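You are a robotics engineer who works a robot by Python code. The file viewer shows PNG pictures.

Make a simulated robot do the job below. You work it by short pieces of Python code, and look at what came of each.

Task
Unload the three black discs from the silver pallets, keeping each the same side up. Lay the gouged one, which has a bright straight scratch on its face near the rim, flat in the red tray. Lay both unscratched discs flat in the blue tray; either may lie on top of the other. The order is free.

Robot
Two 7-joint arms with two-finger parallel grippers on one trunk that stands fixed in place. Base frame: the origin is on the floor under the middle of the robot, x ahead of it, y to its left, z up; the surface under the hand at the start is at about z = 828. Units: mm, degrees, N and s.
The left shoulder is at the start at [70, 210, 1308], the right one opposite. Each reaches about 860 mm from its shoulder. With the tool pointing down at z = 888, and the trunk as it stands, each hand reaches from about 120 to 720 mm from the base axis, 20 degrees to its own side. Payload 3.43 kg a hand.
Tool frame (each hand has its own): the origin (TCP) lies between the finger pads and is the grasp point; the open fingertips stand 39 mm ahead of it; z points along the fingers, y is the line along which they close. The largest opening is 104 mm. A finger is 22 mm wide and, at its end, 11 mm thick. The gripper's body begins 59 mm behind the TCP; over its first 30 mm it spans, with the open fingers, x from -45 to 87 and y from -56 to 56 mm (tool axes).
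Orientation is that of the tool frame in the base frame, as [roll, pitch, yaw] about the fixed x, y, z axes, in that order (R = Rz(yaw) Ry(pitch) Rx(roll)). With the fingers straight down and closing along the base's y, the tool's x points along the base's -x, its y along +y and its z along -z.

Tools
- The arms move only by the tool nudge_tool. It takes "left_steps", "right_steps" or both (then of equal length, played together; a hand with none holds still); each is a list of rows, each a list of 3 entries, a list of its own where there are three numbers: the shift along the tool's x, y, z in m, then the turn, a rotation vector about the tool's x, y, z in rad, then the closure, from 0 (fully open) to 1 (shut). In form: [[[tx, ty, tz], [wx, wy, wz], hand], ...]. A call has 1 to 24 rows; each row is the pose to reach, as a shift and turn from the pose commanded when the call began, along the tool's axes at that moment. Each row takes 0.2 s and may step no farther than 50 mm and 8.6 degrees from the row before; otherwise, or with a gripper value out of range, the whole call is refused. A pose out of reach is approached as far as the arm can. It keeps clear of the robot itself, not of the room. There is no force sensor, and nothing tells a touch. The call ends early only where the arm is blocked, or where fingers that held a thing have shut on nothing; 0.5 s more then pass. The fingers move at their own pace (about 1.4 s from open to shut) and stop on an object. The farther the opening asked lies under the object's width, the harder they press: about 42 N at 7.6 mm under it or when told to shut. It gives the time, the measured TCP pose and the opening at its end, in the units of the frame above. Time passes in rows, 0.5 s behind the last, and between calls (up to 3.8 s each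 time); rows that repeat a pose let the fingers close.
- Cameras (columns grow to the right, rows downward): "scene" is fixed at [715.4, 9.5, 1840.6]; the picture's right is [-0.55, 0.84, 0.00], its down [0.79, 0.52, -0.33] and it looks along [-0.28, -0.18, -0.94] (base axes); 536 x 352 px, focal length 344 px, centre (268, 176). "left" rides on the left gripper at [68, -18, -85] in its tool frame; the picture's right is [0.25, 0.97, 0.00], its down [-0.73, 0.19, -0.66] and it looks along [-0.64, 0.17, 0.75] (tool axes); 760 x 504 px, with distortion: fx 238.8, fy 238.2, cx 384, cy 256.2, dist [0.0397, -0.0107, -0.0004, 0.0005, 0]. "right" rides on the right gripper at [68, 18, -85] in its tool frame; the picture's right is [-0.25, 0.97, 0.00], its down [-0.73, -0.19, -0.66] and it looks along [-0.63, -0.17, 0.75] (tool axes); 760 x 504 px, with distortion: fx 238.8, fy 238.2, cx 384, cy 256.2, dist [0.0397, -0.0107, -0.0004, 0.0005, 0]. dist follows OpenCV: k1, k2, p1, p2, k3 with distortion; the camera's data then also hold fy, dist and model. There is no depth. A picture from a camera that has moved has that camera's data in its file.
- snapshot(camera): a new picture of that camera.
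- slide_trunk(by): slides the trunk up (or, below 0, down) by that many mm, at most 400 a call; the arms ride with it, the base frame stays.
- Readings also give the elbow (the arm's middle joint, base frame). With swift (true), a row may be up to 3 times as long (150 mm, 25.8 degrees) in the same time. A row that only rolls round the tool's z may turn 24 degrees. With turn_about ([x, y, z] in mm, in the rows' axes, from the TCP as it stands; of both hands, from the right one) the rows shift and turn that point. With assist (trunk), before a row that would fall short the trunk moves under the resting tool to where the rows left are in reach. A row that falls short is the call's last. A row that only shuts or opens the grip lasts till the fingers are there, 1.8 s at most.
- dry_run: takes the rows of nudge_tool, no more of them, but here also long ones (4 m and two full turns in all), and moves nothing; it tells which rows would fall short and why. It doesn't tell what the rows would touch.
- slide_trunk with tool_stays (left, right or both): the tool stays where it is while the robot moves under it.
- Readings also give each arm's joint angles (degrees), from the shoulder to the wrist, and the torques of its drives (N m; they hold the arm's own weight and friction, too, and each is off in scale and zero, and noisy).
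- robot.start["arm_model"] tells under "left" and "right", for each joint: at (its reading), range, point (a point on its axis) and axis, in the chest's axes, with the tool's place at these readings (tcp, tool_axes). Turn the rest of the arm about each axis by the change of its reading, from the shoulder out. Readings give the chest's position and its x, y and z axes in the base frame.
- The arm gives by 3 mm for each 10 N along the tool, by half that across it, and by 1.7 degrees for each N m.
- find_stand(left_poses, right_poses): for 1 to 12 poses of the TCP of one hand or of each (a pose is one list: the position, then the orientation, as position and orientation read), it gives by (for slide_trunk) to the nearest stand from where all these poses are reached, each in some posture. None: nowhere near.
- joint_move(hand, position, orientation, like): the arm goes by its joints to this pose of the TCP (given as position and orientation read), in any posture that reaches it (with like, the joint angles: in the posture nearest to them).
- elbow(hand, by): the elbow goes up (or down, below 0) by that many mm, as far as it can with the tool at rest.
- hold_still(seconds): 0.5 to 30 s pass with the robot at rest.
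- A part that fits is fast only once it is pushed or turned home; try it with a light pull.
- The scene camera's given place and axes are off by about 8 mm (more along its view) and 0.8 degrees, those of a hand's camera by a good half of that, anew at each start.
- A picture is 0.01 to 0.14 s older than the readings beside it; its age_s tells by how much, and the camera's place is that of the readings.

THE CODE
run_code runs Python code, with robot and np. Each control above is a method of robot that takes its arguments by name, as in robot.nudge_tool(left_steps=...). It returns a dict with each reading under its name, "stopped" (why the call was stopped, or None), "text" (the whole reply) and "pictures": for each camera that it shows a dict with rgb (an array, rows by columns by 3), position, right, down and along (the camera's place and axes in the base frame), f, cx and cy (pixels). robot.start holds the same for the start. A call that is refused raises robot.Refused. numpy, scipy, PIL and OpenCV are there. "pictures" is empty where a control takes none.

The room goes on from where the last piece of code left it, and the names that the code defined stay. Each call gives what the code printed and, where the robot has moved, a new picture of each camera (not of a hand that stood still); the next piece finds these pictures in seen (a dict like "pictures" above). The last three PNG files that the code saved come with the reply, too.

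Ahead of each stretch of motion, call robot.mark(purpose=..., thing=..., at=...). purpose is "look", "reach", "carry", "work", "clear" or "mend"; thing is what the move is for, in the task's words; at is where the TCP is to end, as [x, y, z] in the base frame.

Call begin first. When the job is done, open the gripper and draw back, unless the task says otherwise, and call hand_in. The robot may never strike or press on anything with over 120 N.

Request:
begin()

```text
The code runs in /workdir/runs/start0.
time: 0.0
left_position: [498.2, 73.9, 1131.5]
left_orientation: [179.8, 0.0, -180.0]
left_gripper_width: 103.9
left_joint angles: [109.3, 17.0, -99.2, 98.9, -83.7, 17.5, 171.4]
left_joint torques: [20.5, -0.09, 9.08, -1.9, 0.06, 0.0, -0.03]
left_elbow: [399.0, 286.7, 1420.9]
right_position: [478.2, -365.2, 1131.1]
right_orientation: [179.9, -0.1, -180.0]
right_gripper_width: 104.1
right_joint angles: [-41.7, 135.9, 29.8, 105.7, -59.7, 25.3, 140.7]
right_joint torques: [16.89, 8.04, 6.24, -3.62, 0.05, 0.06, 0.14]
right_elbow: [265.4, -445.7, 1489.2]
trunk travel left (down, up): [-803.0, 137.0]
chest position: [6.4, -1.8, 1308.0]
chest axes: [[1.0, -0.0002, -0.0042], [0.0002, 1.0, 0.0012], [0.0042, -0.0012, 1.0]]
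at 0 s; pictures: scene, right, left
```

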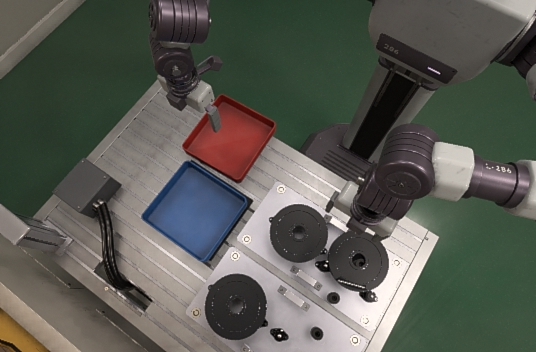

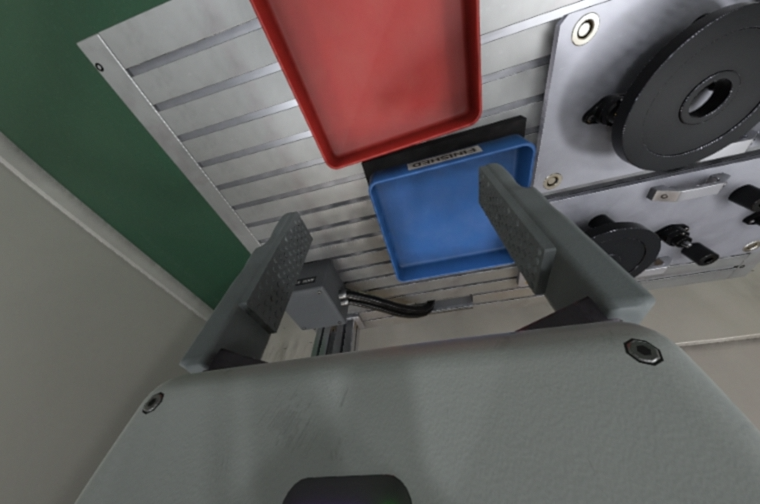

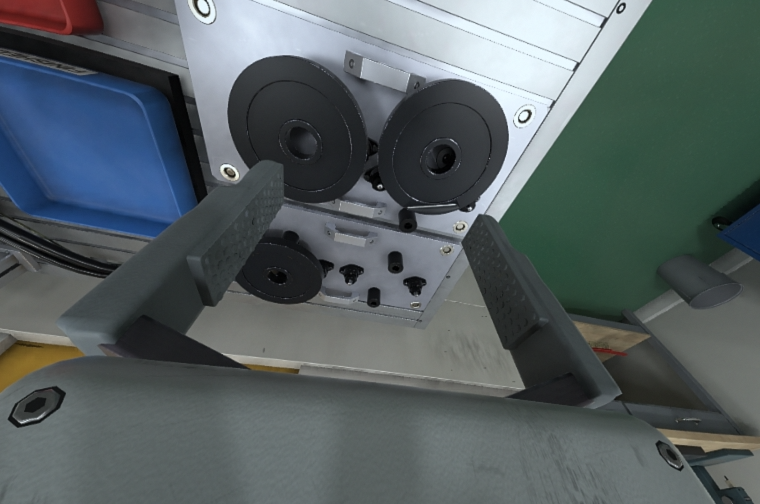

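```python
from PIL import Image
import cv2
st=robot.start
print(st.keys())
for k,v in st['pictures'].items():
    print(k,{a:b for a,b in v.items() if a!='rgb'})
print(st['arm_model'])
def crop(p,box,s,name):
    im=Image.fromarray(np.asarray(p['rgb']).astype('uint8')).crop(box)
    im=im.resize((int(im.width*s),int(im.height*s)),Image.LANCZOS); im.save(name)
P0=st['pictures']
crop(P0['scene'],(170,160,440,352),5,'a.png')
crop(P0['left'],(180,0,560,340),3.5,'b.png')
crop(P0['right'],(500,0,760,300),4,'c.png')
```

```text
dict_keys(['stopped', 'text', 'time', 'left_position', 'left_orientation', 'left_gripper_width', 'left_joint angles', 'left_joint torques', 'left_elbow', 'right_position', 'right_orientation', 'right_gripper_width', 'right_joint angles', 'right_joint torques', 'right_elbow', 'trunk travel left (down, up)', 'chest position', 'chest axes', 'pictures', 'arm_model'])
scene {'position': array([ 715.4,    9.5, 1840.6]), 'right': array([-0.5464,  0.8375,  0.    ]), 'down': array([ 0.791 ,  0.5161, -0.3286]), 'along': array([-0.2752, -0.1795, -0.9445]), 'f': 343.5, 'cx': 268.0, 'cy': 176.0, 'age_s': 0.05}
right {'position': array([ 409. , -348.4, 1215.8]), 'right': array([0.2545, 0.967 , 0.0024]), 'down': array([ 0.7296, -0.1937,  0.6559]), 'along': array([ 0.6348, -0.1653, -0.7549]), 'f': 238.8, 'cx': 384.0, 'cy': 256.2, 'fy': 238.2, 'dist': array([ 0.0397, -0.0107, -0.0004,  0.0005,  0.    ]), 'model': 'radial', 'age_s': 0.041}
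left {'position': array([ 430.8,   55.2, 1216.3]), 'right': array([-0.2535,  0.9673,  0.0016]), 'down': array([0.7304, 0.1903, 0.656 ]), 'along': array([ 0.6342,  0.1674, -0.7547]), 'f': 238.8, 'cx': 384.0, 'cy': 256.2, 'fy': 238.2, 'dist': array([ 0.0397, -0.0107, -0.0004,  0.0005,  0.    ]), 'model': 'radial', 'age_s': 0.026}
{'left': {'at': [109.28, 17.02, -99.17, 98.91, -83.73, 17.48, 171.37], 'range': [[-66.0, 170.0], [-23.0, 147.0], [-147.0, 147.0], [2.0, 144.0], [-84.0, 84.0], [-115.0, 115.0], [-172.0, 172.0]], 'point': [[64.6, 140.4, 0.3], [64.6, 211.1, 0.3], [160.6, 242.3, 34.3], [394.5, 286.6, 112.0], [463.6, 72.7, 98.7], [486.7, 76.0, 26.6], [487.1, 75.9, -28.4]], 'axis': [[0.0, -1.0, 0.0012], [-0.3341, 0.0011, 0.9425], [-0.9012, -0.2931, -0.3191], [0.2858, 0.1513, -0.9463], [-0.9408, -0.1434, -0.3071], [-0.1498, 0.9887, -0.0026], [-0.0075, 0.0015, 1.0]], 'slides': [False, False, False, False, False, False, False], 'tcp': [488.1, 75.7, -172.9], 'tool_axes': [[-1.0, 0.0003, -0.0075], [0.0003, 1.0, -0.0015], [0.0075, -0.0015, -1.0]]}, 'right': {'at': [-41.68, 135.9, 29.77, 105.75, -59.74, 25.32, 140.71], 'range': [[-66.0, 170.0], [-23.0, 147.0], [-147.0, 147.0], [2.0, 144.0], [-84.0, 84.0], [-115.0, 115.0], [-172.0, 172.0]], 'point': [[64.6, -137.3, 0.7], [64.6, -207.9, 0.8], [115.2, -282.0, 58.2], [260.0, -444.1, 182.7], [441.2, -342.8, 95.3], [466.7, -363.4, 27.0], [467.2, -363.4, -28.0]], 'axis': [[0.0, -1.0, 0.0012], [-0.7497, 0.0008, 0.6618], [0.4753, -0.6952, 0.5392], [0.0276, 0.6243, 0.7807], [0.6961, -0.5725, 0.4332], [0.6336, 0.7737, 0.0043], [0.0075, -0.0005, -1.0]], 'slides': [False, False, False, False, False, False, False], 'tcp': [468.2, -363.5, -172.4], 'tool_axes': [[-1.0, 0.0005, -0.0075], [0.0005, 1.0, -0.0005], [0.0075, -0.0005, -1.0]]}}
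at 0 s; pictures: a.png, b.png, c.png
```

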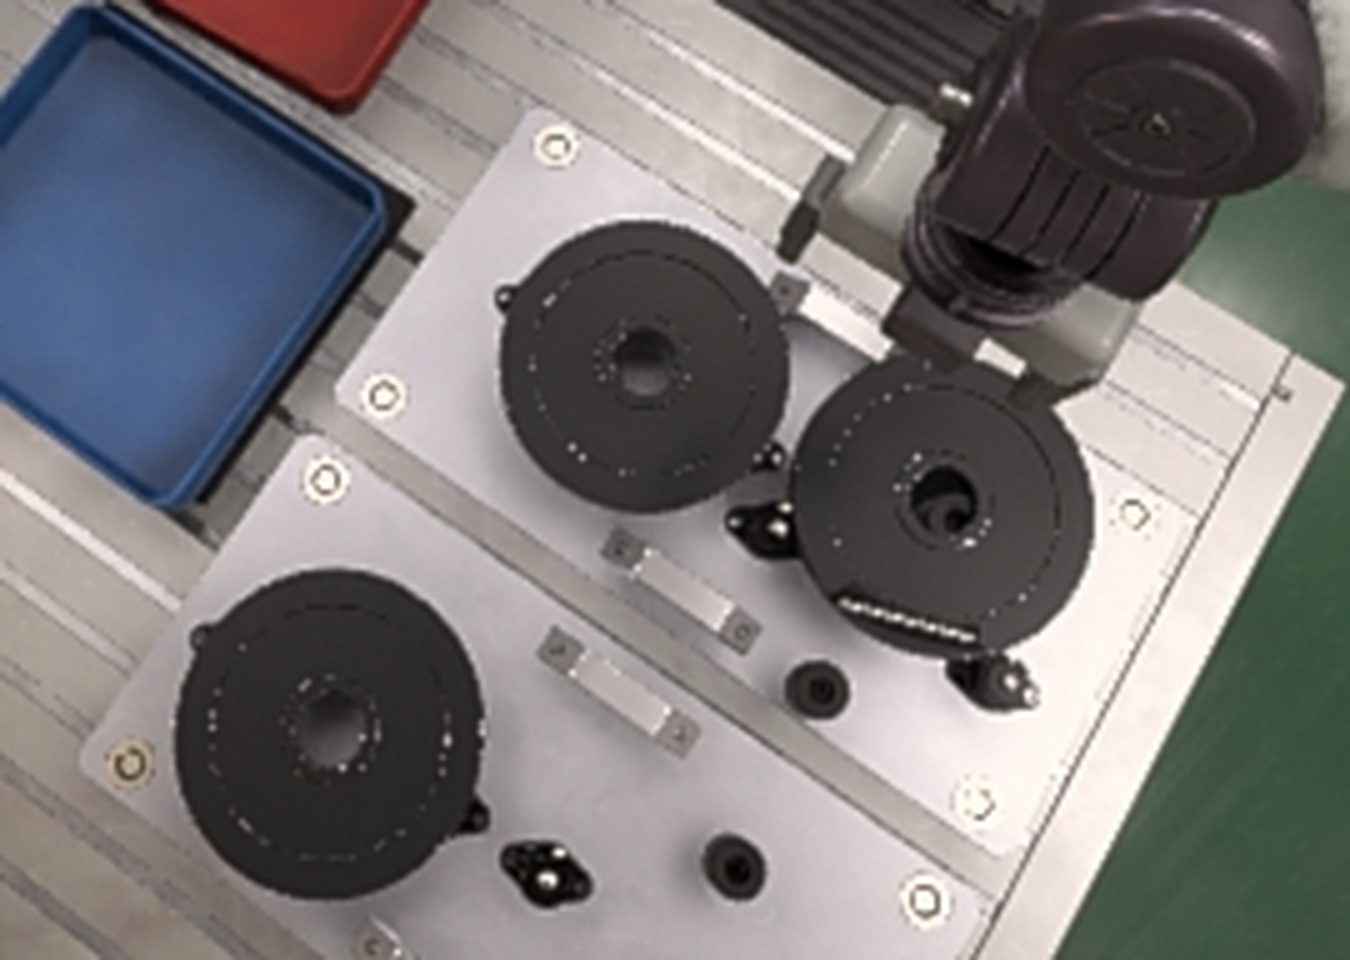

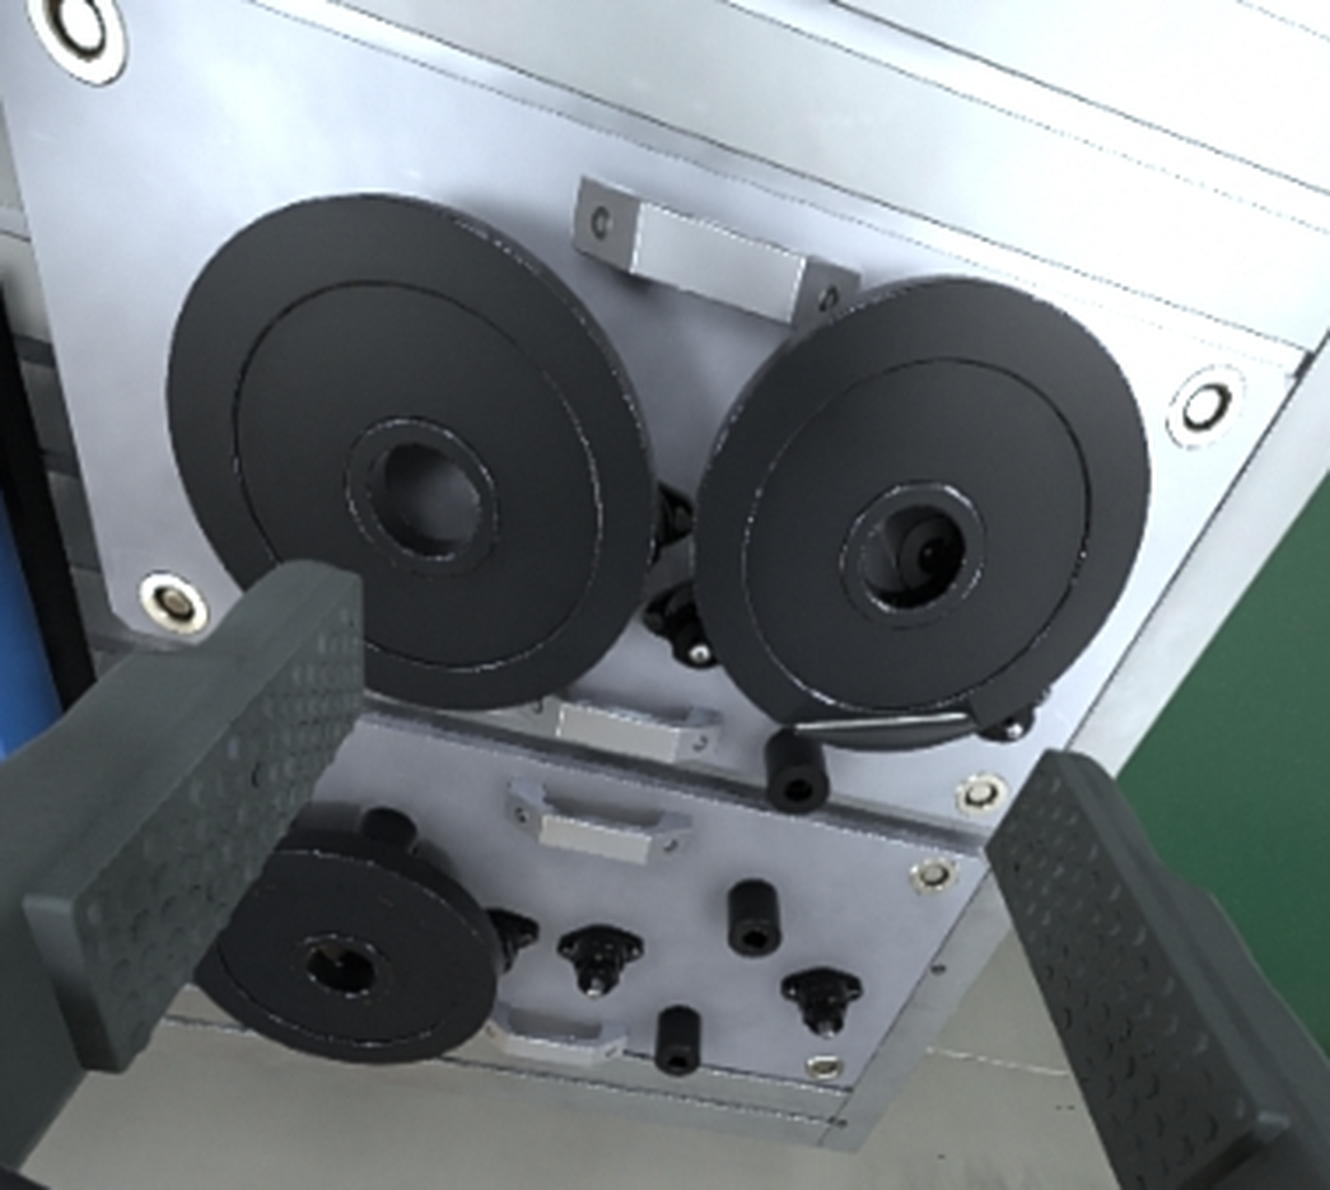

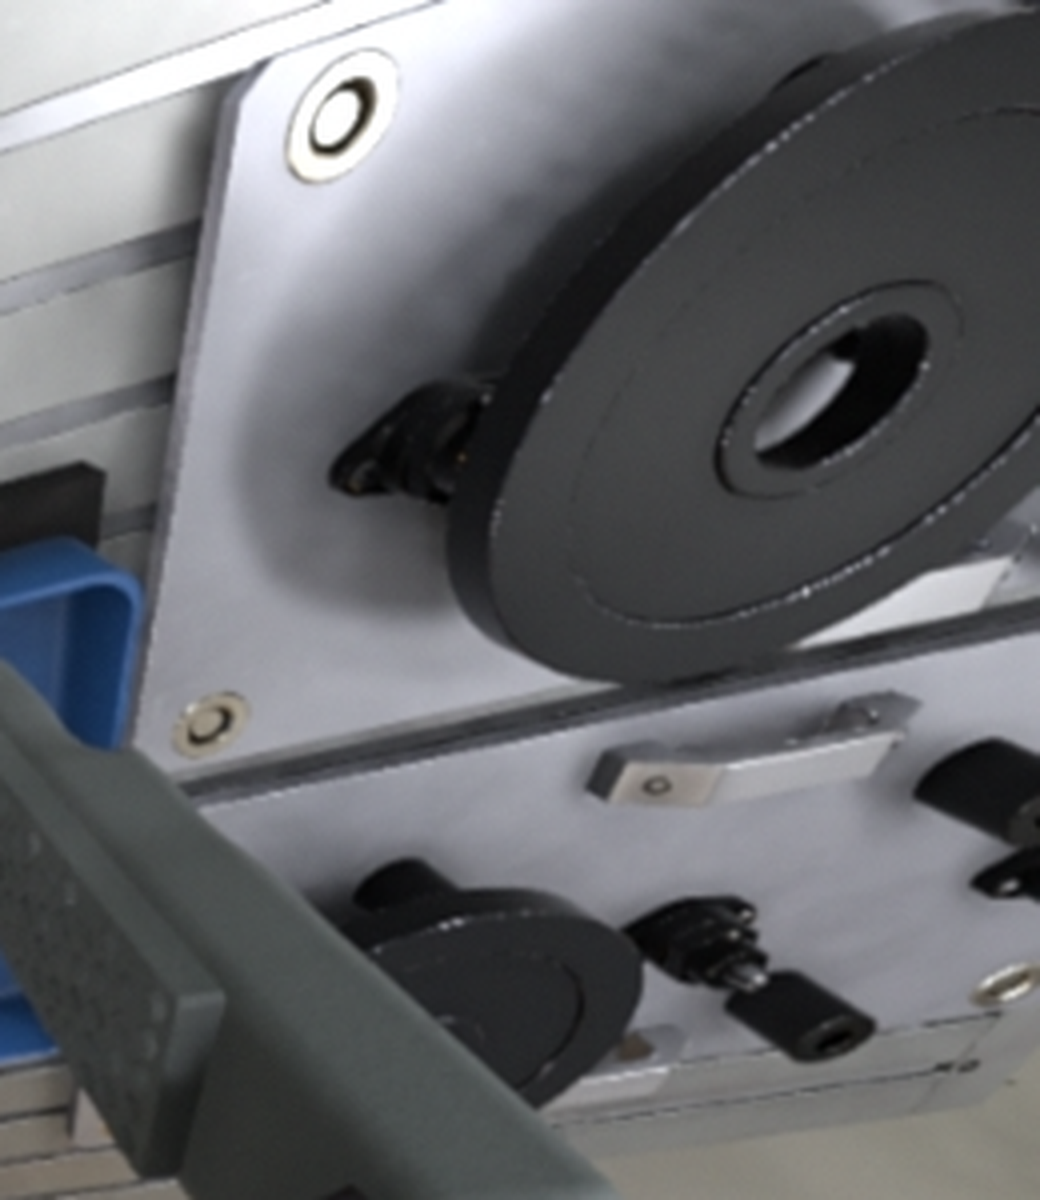

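```python
from scipy.spatial.transform import Rotation as Ro
from scipy.optimize import least_squares
def Kd(p):
    K=np.array([[p['f'],0,p['cx']],[0,p.get('fy',p['f']),p['cy']],[0,0,1.]])
    return K,np.array(p.get('dist',np.zeros(5)),float)
def Rc(p):
    M=np.array([p['right'],p['down'],p['along']]).T
    u,s,vt=np.linalg.svd(M); return u@vt
def ray(p,uv):
    K,d=Kd(p)
    n=cv2.undistortPointsIter(np.array(uv,float).reshape(-1,1,2),K,d,None,None,(3,50,1e-9)).reshape(-1,2)
    r=np.c_[n,np.ones(len(n))]@Rc(p).T
    r/=np.linalg.norm(r,axis=1)[:,None]
    return r if np.ndim(uv)>1 else r[0]
def onz(p,uv,z):
    r=ray(p,uv); o=np.array(p['position'])
    t=(z-o[2])/r[...,2]
    return o+r*t[...,None]
def proj(p,X):
    K,d=Kd(p); X=np.array(X,float)
    c=(X.reshape(-1,3)-p['position'])@Rc(p)
    uv=cv2.projectPoints(c,np.zeros(3),np.zeros(3),K,d)[0].reshape(-1,2)
    return uv if X.ndim>1 else uv[0]
def tri(obs):
    A=np.zeros((3,3));b=np.zeros(3)
    for p,uv in obs:
        r=ray(p,uv);M=np.eye(3)-np.outer(r,r);A+=M;b+=M@p['position']
    X=np.linalg.solve(A,b)
    return X.round(1),[np.round(proj(p,X)-uv,1) for p,uv in obs]
S,L,R=P0['scene'],P0['left'],P0['right']
s=lambda x,y:(170+x/5-.5,160+y/5-.5)
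l=lambda x,y:(180+x/3.5-.5,y/3.5-.5)
r=lambda x,y:(500+x/4-.5,y/4-.5)
print('bush1',tri([(S,s(555,146)),(L,l(78,25)),(R,r(342,116))]))
print('bush2',tri([(S,s(384,396)),(L,l(174,602)),(R,r(211,723))]))
print('bush3',tri([(S,s(1132,514)),(L,l(1207,406))]))
print('bush4',tri([(S,s(974,801)),(L,l(980,793))]))
print('bush5',tri([(S,s(925,901)),(L,l(933,874)),(R,r(1008,984))]))
print('discA',tri([(S,s(645,363)),(L,l(422,495)),(R,r(840,390))]))
print('discG',tri([(S,s(943,501)),(L,l(915,553))]))
print('discB',tri([(S,s(331,728)),(L,l(340,967))]))
crop(S,(120,80,300,280),6,'a.png')
crop(R,(200,0,560,300),4,'b.png')
crop(L,(0,0,240,260),4,'c.png')
```

```text
bush1 (array([ 449.3, -130.5,  855.2]), [array([-3.1,  1. ]), array([ 1.7, -2.8]), array([ 7.6, -7.9])])
bush2 (array([ 625.7, -131.6,  856.2]), [array([-2.6,  0.3]), array([ 0.9, -1.5]), array([ 4.3, -2.1])])
bush3 (array([449.3, 257.8, 850.8]), [array([-1.9,  0.3]), array([ 4.7, -1.7])])
bush4 (array([628.5, 252. , 856.7]), [array([-1.7, -0.3]), array([2.5, 0. ])])
bush5 (array([718.9, 214.1, 894.8]), [array([-18.5,   4.6]), array([-19.7,  22.7]), array([ 69.2, -55. ])])
discA (array([538.3, -16.9, 904.6]), [array([-3.2,  0.3]), array([ 3.1, -0.4]), array([ 7.9, -5. ])])
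discG (array([511.9, 155.4, 909.6]), [array([-1.9, -0.5]), array([4.1, 0.1])])
discB (array([778.4, -49. , 914.6]), [array([-0.7, -0.9]), array([1.6, 0.5])])
at 0 s; pictures: a.png, b.png, c.png
```

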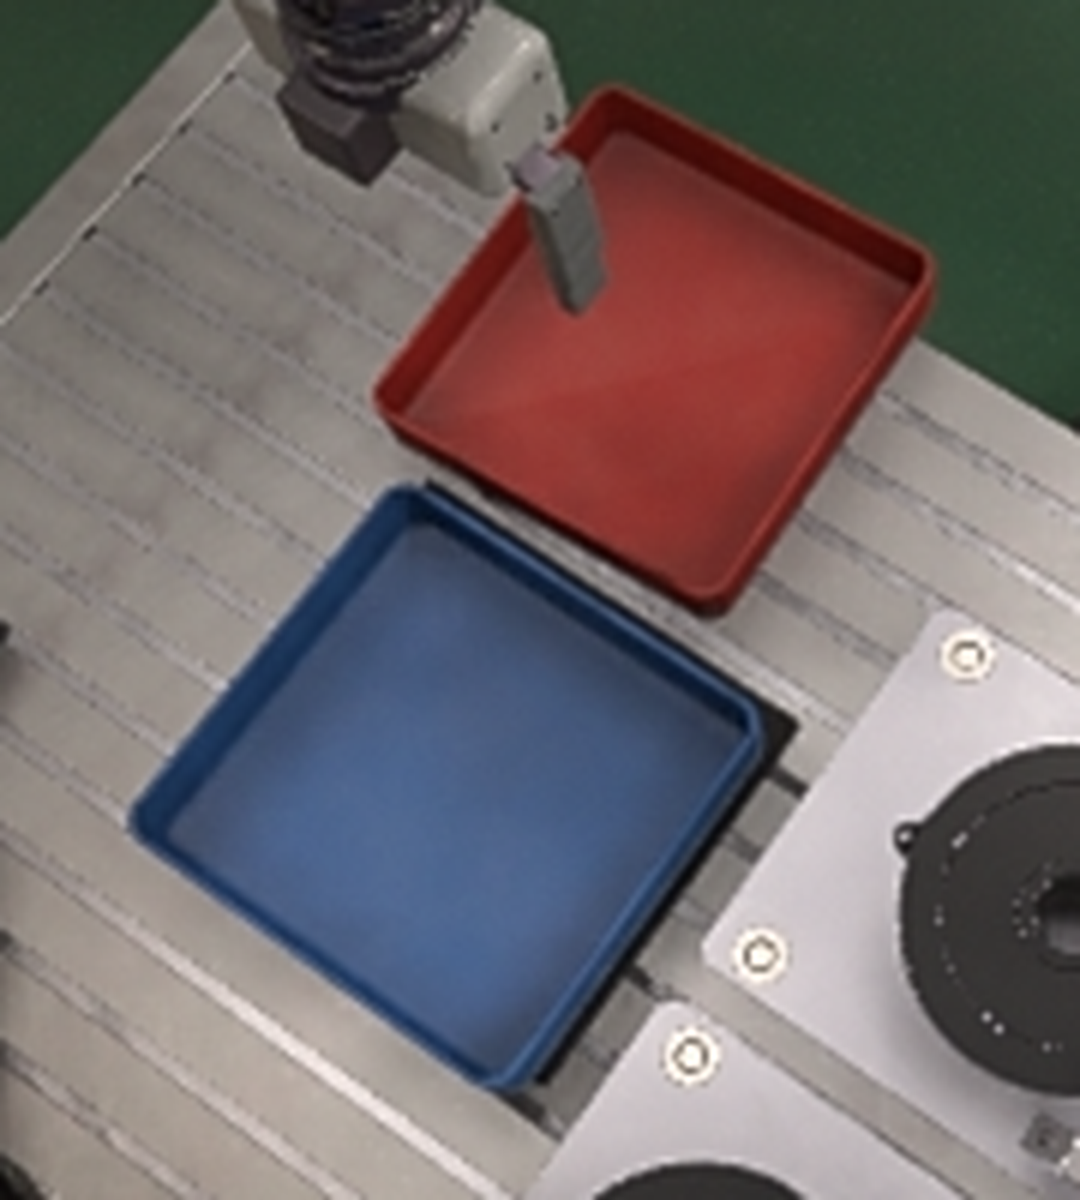

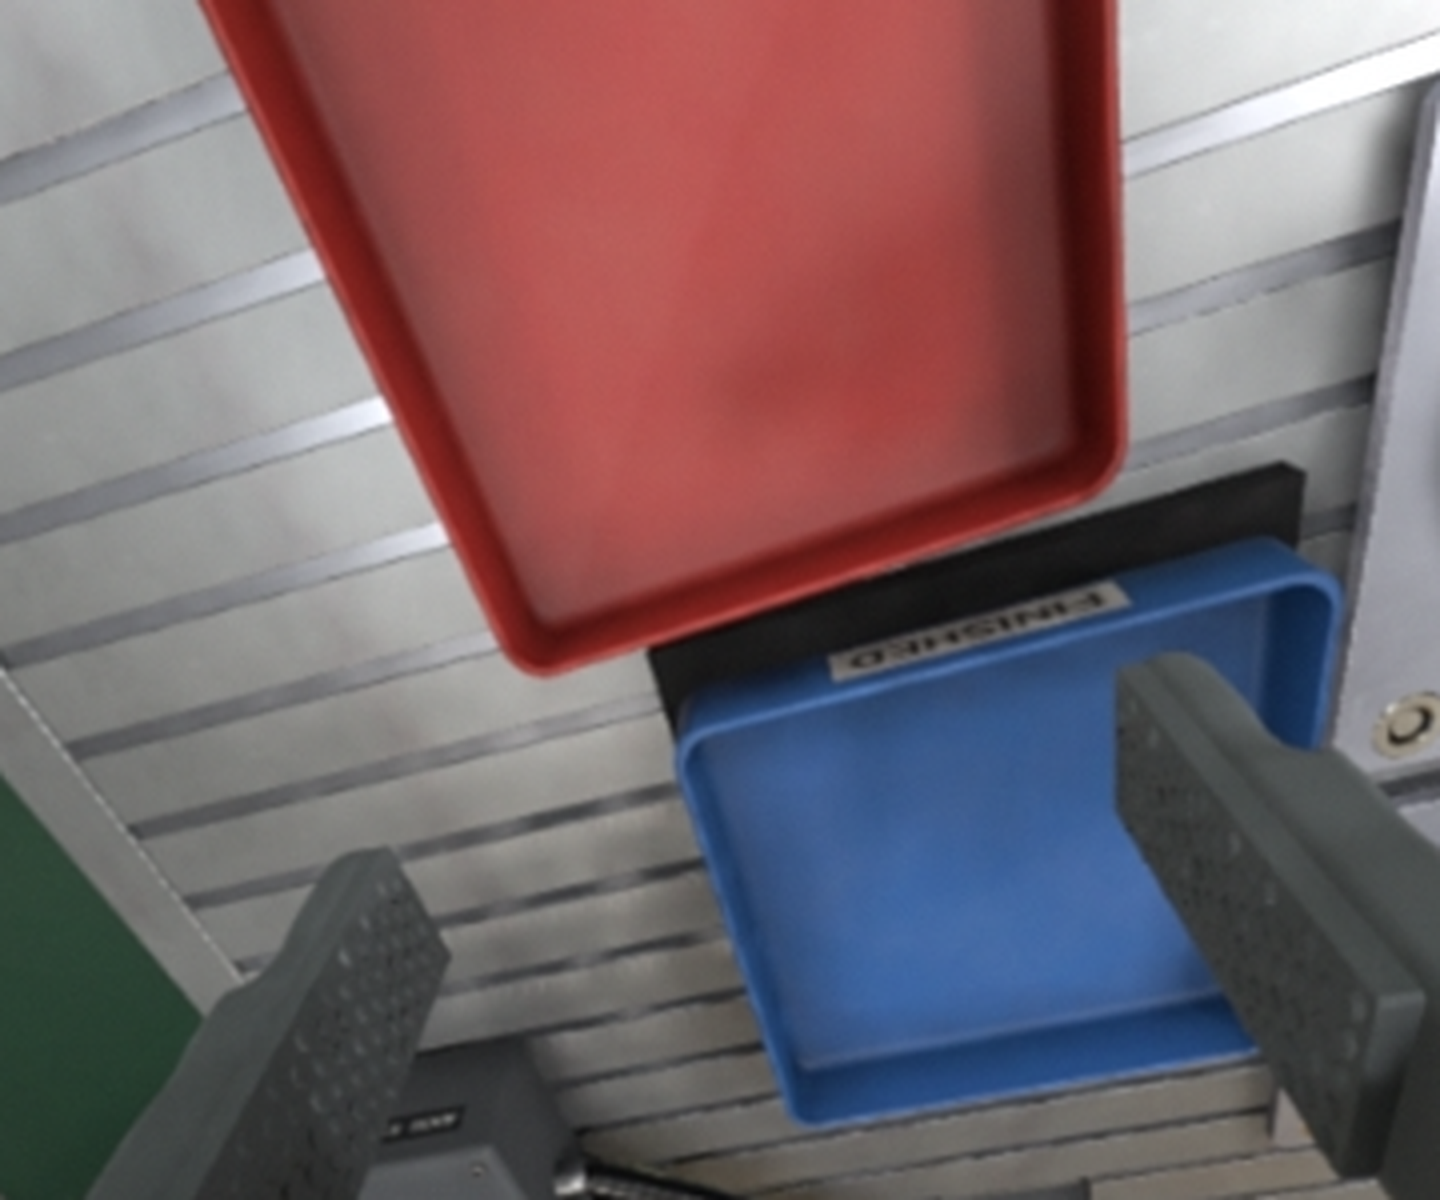

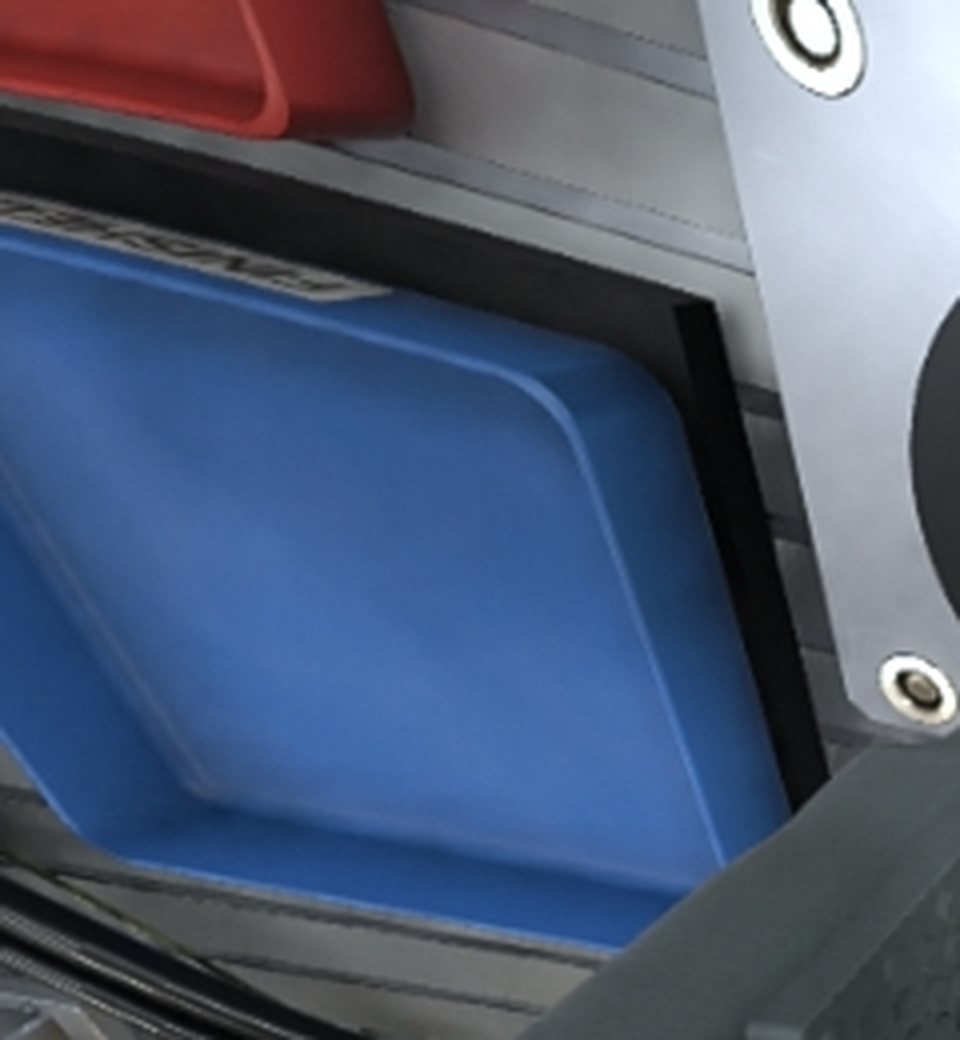

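```python
from PIL import ImageDraw
def Rt(o): return Ro.from_euler('xyz',o,degrees=True).as_matrix()
def view(p,box,sc,name,pts=(),lines=(),gamma=1.0,grid=0):
    a=np.asarray(p['rgb']).astype(float)/255
    a=(a**gamma*255).astype('uint8')
    im=Image.fromarray(a).crop(box)
    im=im.resize((int(im.width*sc),int(im.height*sc)),Image.BICUBIC)
    d=ImageDraw.Draw(im)
    f=lambda uv:((uv[0]+.5-box[0])*sc,(uv[1]+.5-box[1])*sc)
    for uv in pts:
        x,y=f(uv); d.ellipse([x-2.5,y-2.5,x+2.5,y+2.5],fill=(255,0,0))
    for ln in lines:
        d.line([f(u) for u in ln],fill=(0,255,0),width=1)
    im.save(name)
for h,p,nm in(('left',L,'a.png'),('right',R,'b.png')):
    T=np.array(st[h+'_position']);M=Rt(st[h+'_orientation'])
    print(h,M.T@(p['position']-T), (M.T@Rc(p)).T.round(4))
    lines=[]
    for sy in(-1,1):
        q=np.array([[11,52*sy,-20],[11,52*sy,39],[-11,52*sy,39],[-11,52*sy,-20]])
        lines.append(proj(p,T+q@M.T))
    view(p,(40,130,680,430),2.8,nm,lines=lines,gamma=.7)
```

```text
left [ 67.4        -18.40387883 -84.86475855] [[ 0.2535  0.9673  0.0018]
 [-0.7304  0.1926 -0.6553]
 [-0.6343  0.1648  0.7554]]
right [ 69.34772391  16.9475927  -84.54964393] [[-0.2546  0.9671 -0.0011]
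 [-0.7284 -0.1925 -0.6575]
 [-0.6361 -0.1665  0.7534]]
at 0 s; pictures: a.png, b.png
```

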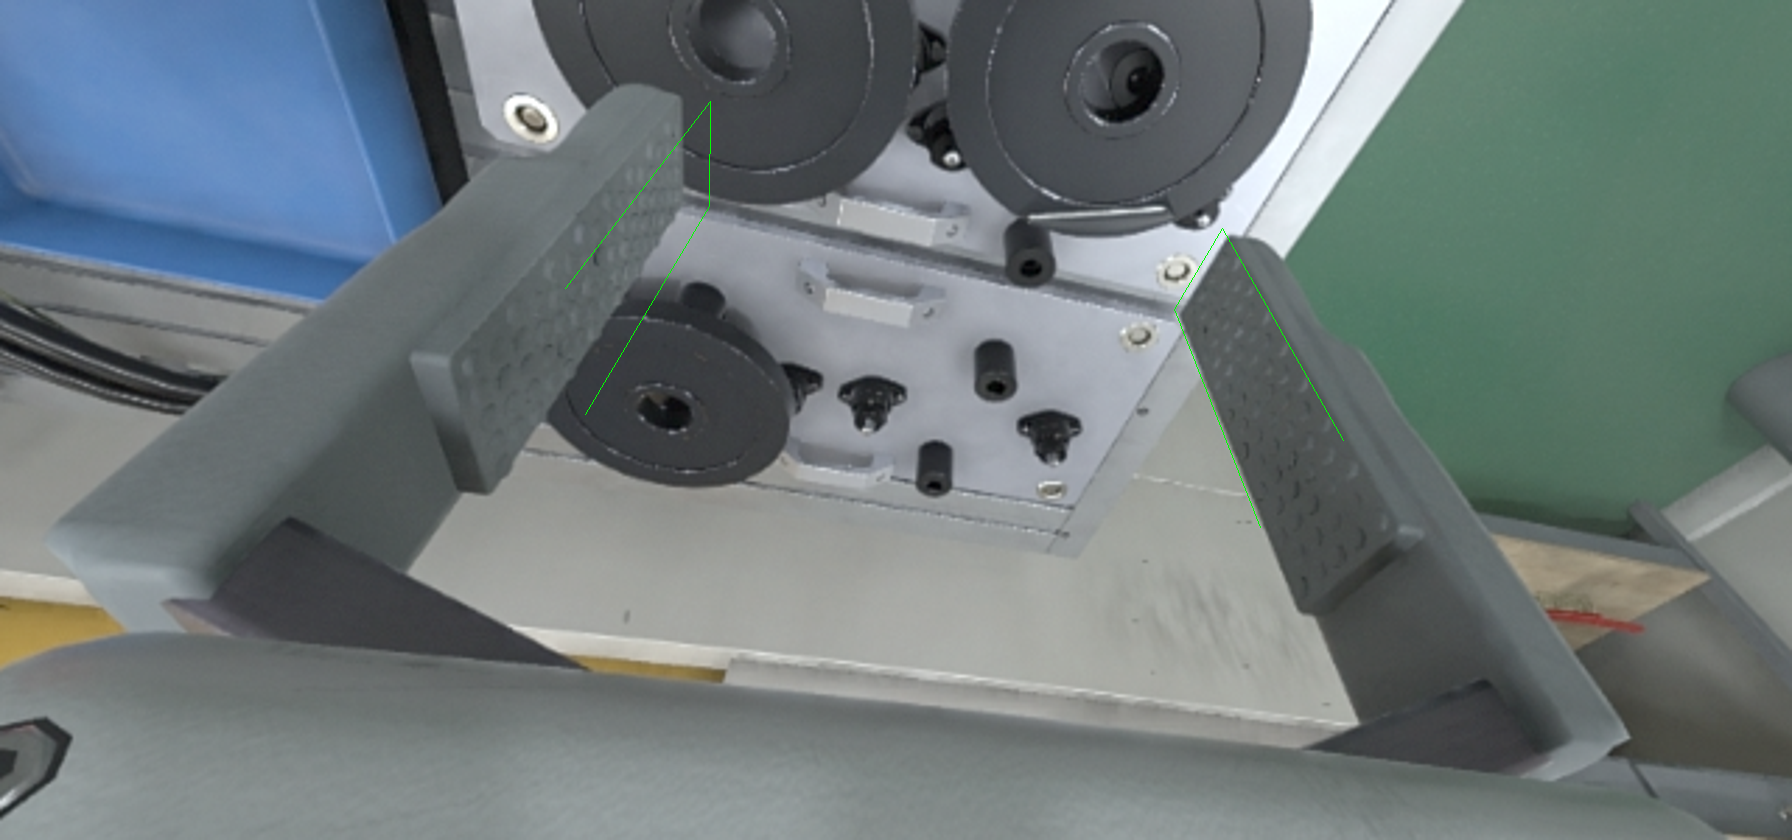

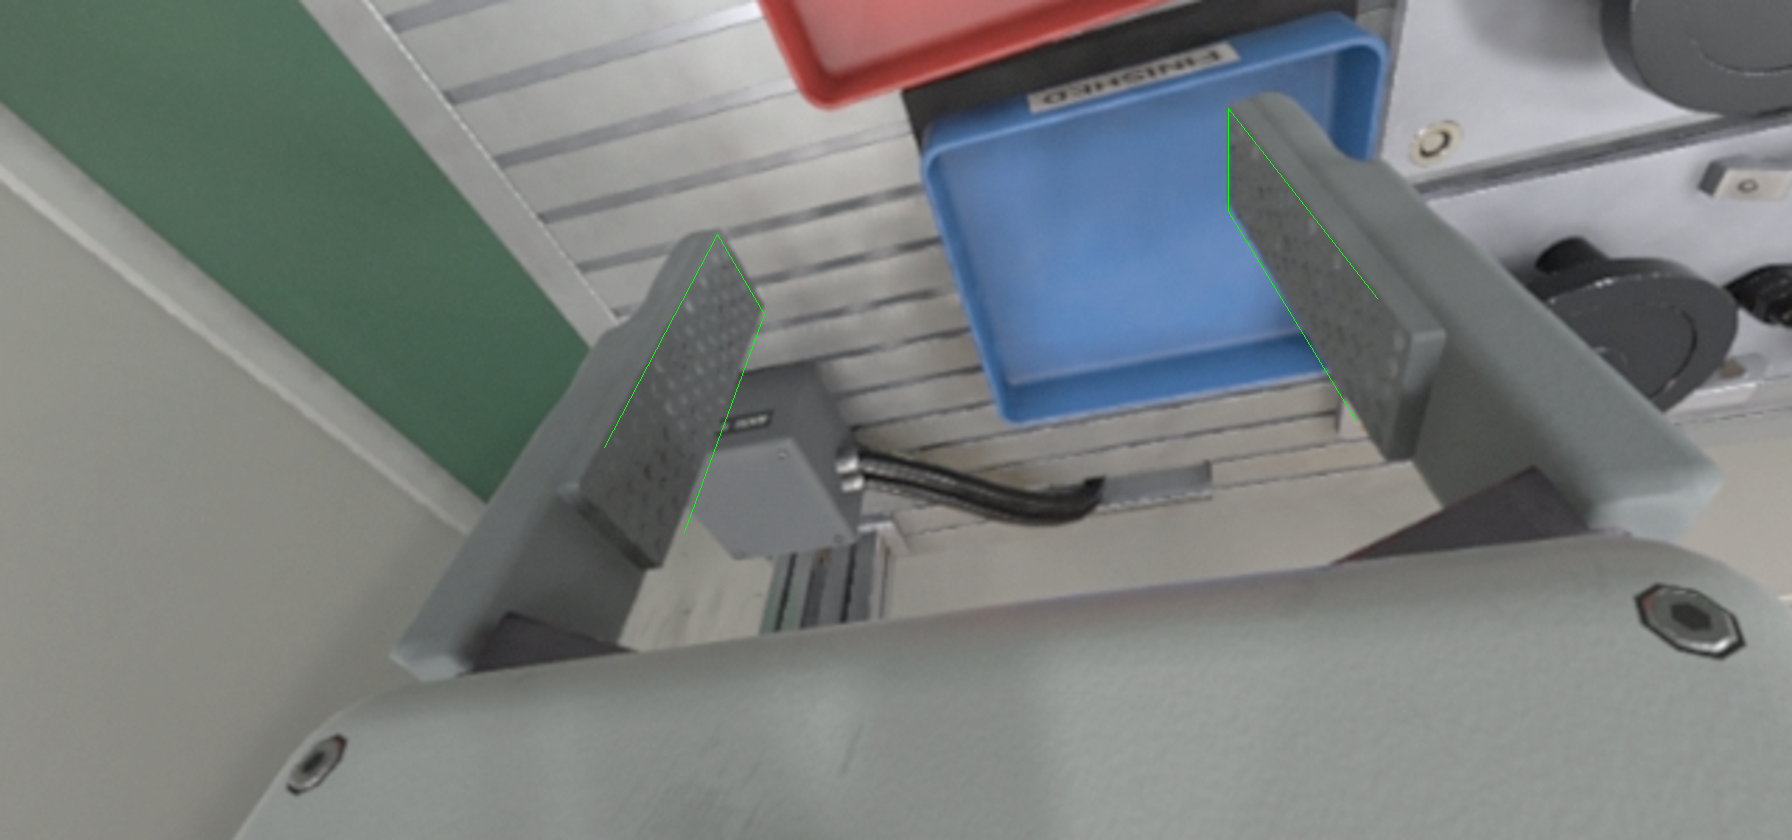

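```python
def sheet(items,name,half=14,sc=10,cols=5,gamma=.8):
    n=len(items);rows=(n+cols-1)//cols;w=2*half*sc
    out=Image.new('RGB',(cols*w,rows*w))
    for i,(p,uv,lab) in enumerate(items):
        a=(np.asarray(p['rgb']).astype(np.float32)/255)**gamma*255
        M=np.array([[1/sc,0,uv[0]-half],[0,1/sc,uv[1]-half]])
        t=cv2.warpAffine(a,M,(w,w),flags=cv2.INTER_CUBIC|cv2.WARP_INVERSE_MAP)
        lo,hi=np.percentile(t,0.5),np.percentile(t,99.5)
        t=np.clip((t-lo)/(hi-lo+1)*255,0,255).astype('uint8')
        im=Image.fromarray(t);d=ImageDraw.Draw(im)
        c=w//2
        d.line([c-8,c,c+8,c],fill=(255,0,0));d.line([c,c-8,c,c+8],fill=(255,0,0))
        d.text((3,3),lab,fill=(255,255,0));d.rectangle([0,0,w-1,w-1],outline=(0,255,255))
        out.paste(im,((i%cols)*w,(i//cols)*w))
    out.save(name)
g=lambda x,y:(40+x/2.8-.5,130+y/2.8-.5)
GL={'t+-':g(682,97),'t--':g(682,208),'t++':g(1230,238),'t-+':g(1178,315),'b+-':g(448,357),'b--':g(489,492),'b++':g(1400,535),'b-+':g(1300,610),'s-':(37,405.5),'s+':(669,455.5)}
GR={'t+-':g(718,232),'t--':g(764,310),'t++':g(1228,105),'t-+':g(1228,208),'b+-':g(580,487),'b--':g(661,565),'b++':g(1412,334),'b-+':g(1388,457),'s-':g(316,764),'s+':g(1690,620)}
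sheet([(L,v,'L'+k) for k,v in GL.items()]+[(R,v,'R'+k) for k,v in GR.items()],'a.png')
W={
'b1':{'S':s(555,146),'L':l(78,25),'R':r(342,116)},
'b2':{'S':s(384,396),'L':l(174,602),'R':r(211,723)},
'b3':{'S':s(1132,514),'L':l(1207,406)},
'b4':{'S':s(974,801),'L':l(980,793)},
'b5':{'S':s(925,901),'L':l(933,874)},
'b6':{'L':l(824,1067),'R':r(1008,984)},
'h1':{'S':s(787,291),'L':l(600,220)},
'h4':{'S':s(742,632),'L':l(700,741)},
'h5':{'S':s(558,648),'L':l(522,815),'R':r(657,784)},
'h6':{'S':s(680,735),'L':l(670,845)},
'mat':{'S':(120+796/6-.5,80+720/6-.5),'L':(673/4-.5,305/4-.5),'R':(200+1305/4-.5,475/4-.5)},
'ts1':{'S':s(1281,392),'L':(621,7)},
'post':{'S':s(738,870),'L':l(757,938)},
'post2':{'S':s(821,690),'L':l(798,789)},
'pin':{'S':s(547,880),'L':l(594,990),'R':r(758,980)},
}
C={'S':S,'L':L,'R':R}
it=[(C[c],uv,k+c) for k,o in W.items() for c,uv in o.items()]
sheet(it[:20],'b.png');sheet(it[20:],'c.png')
```

```text
at 0 s; pictures: a.png, b.png, c.png
```

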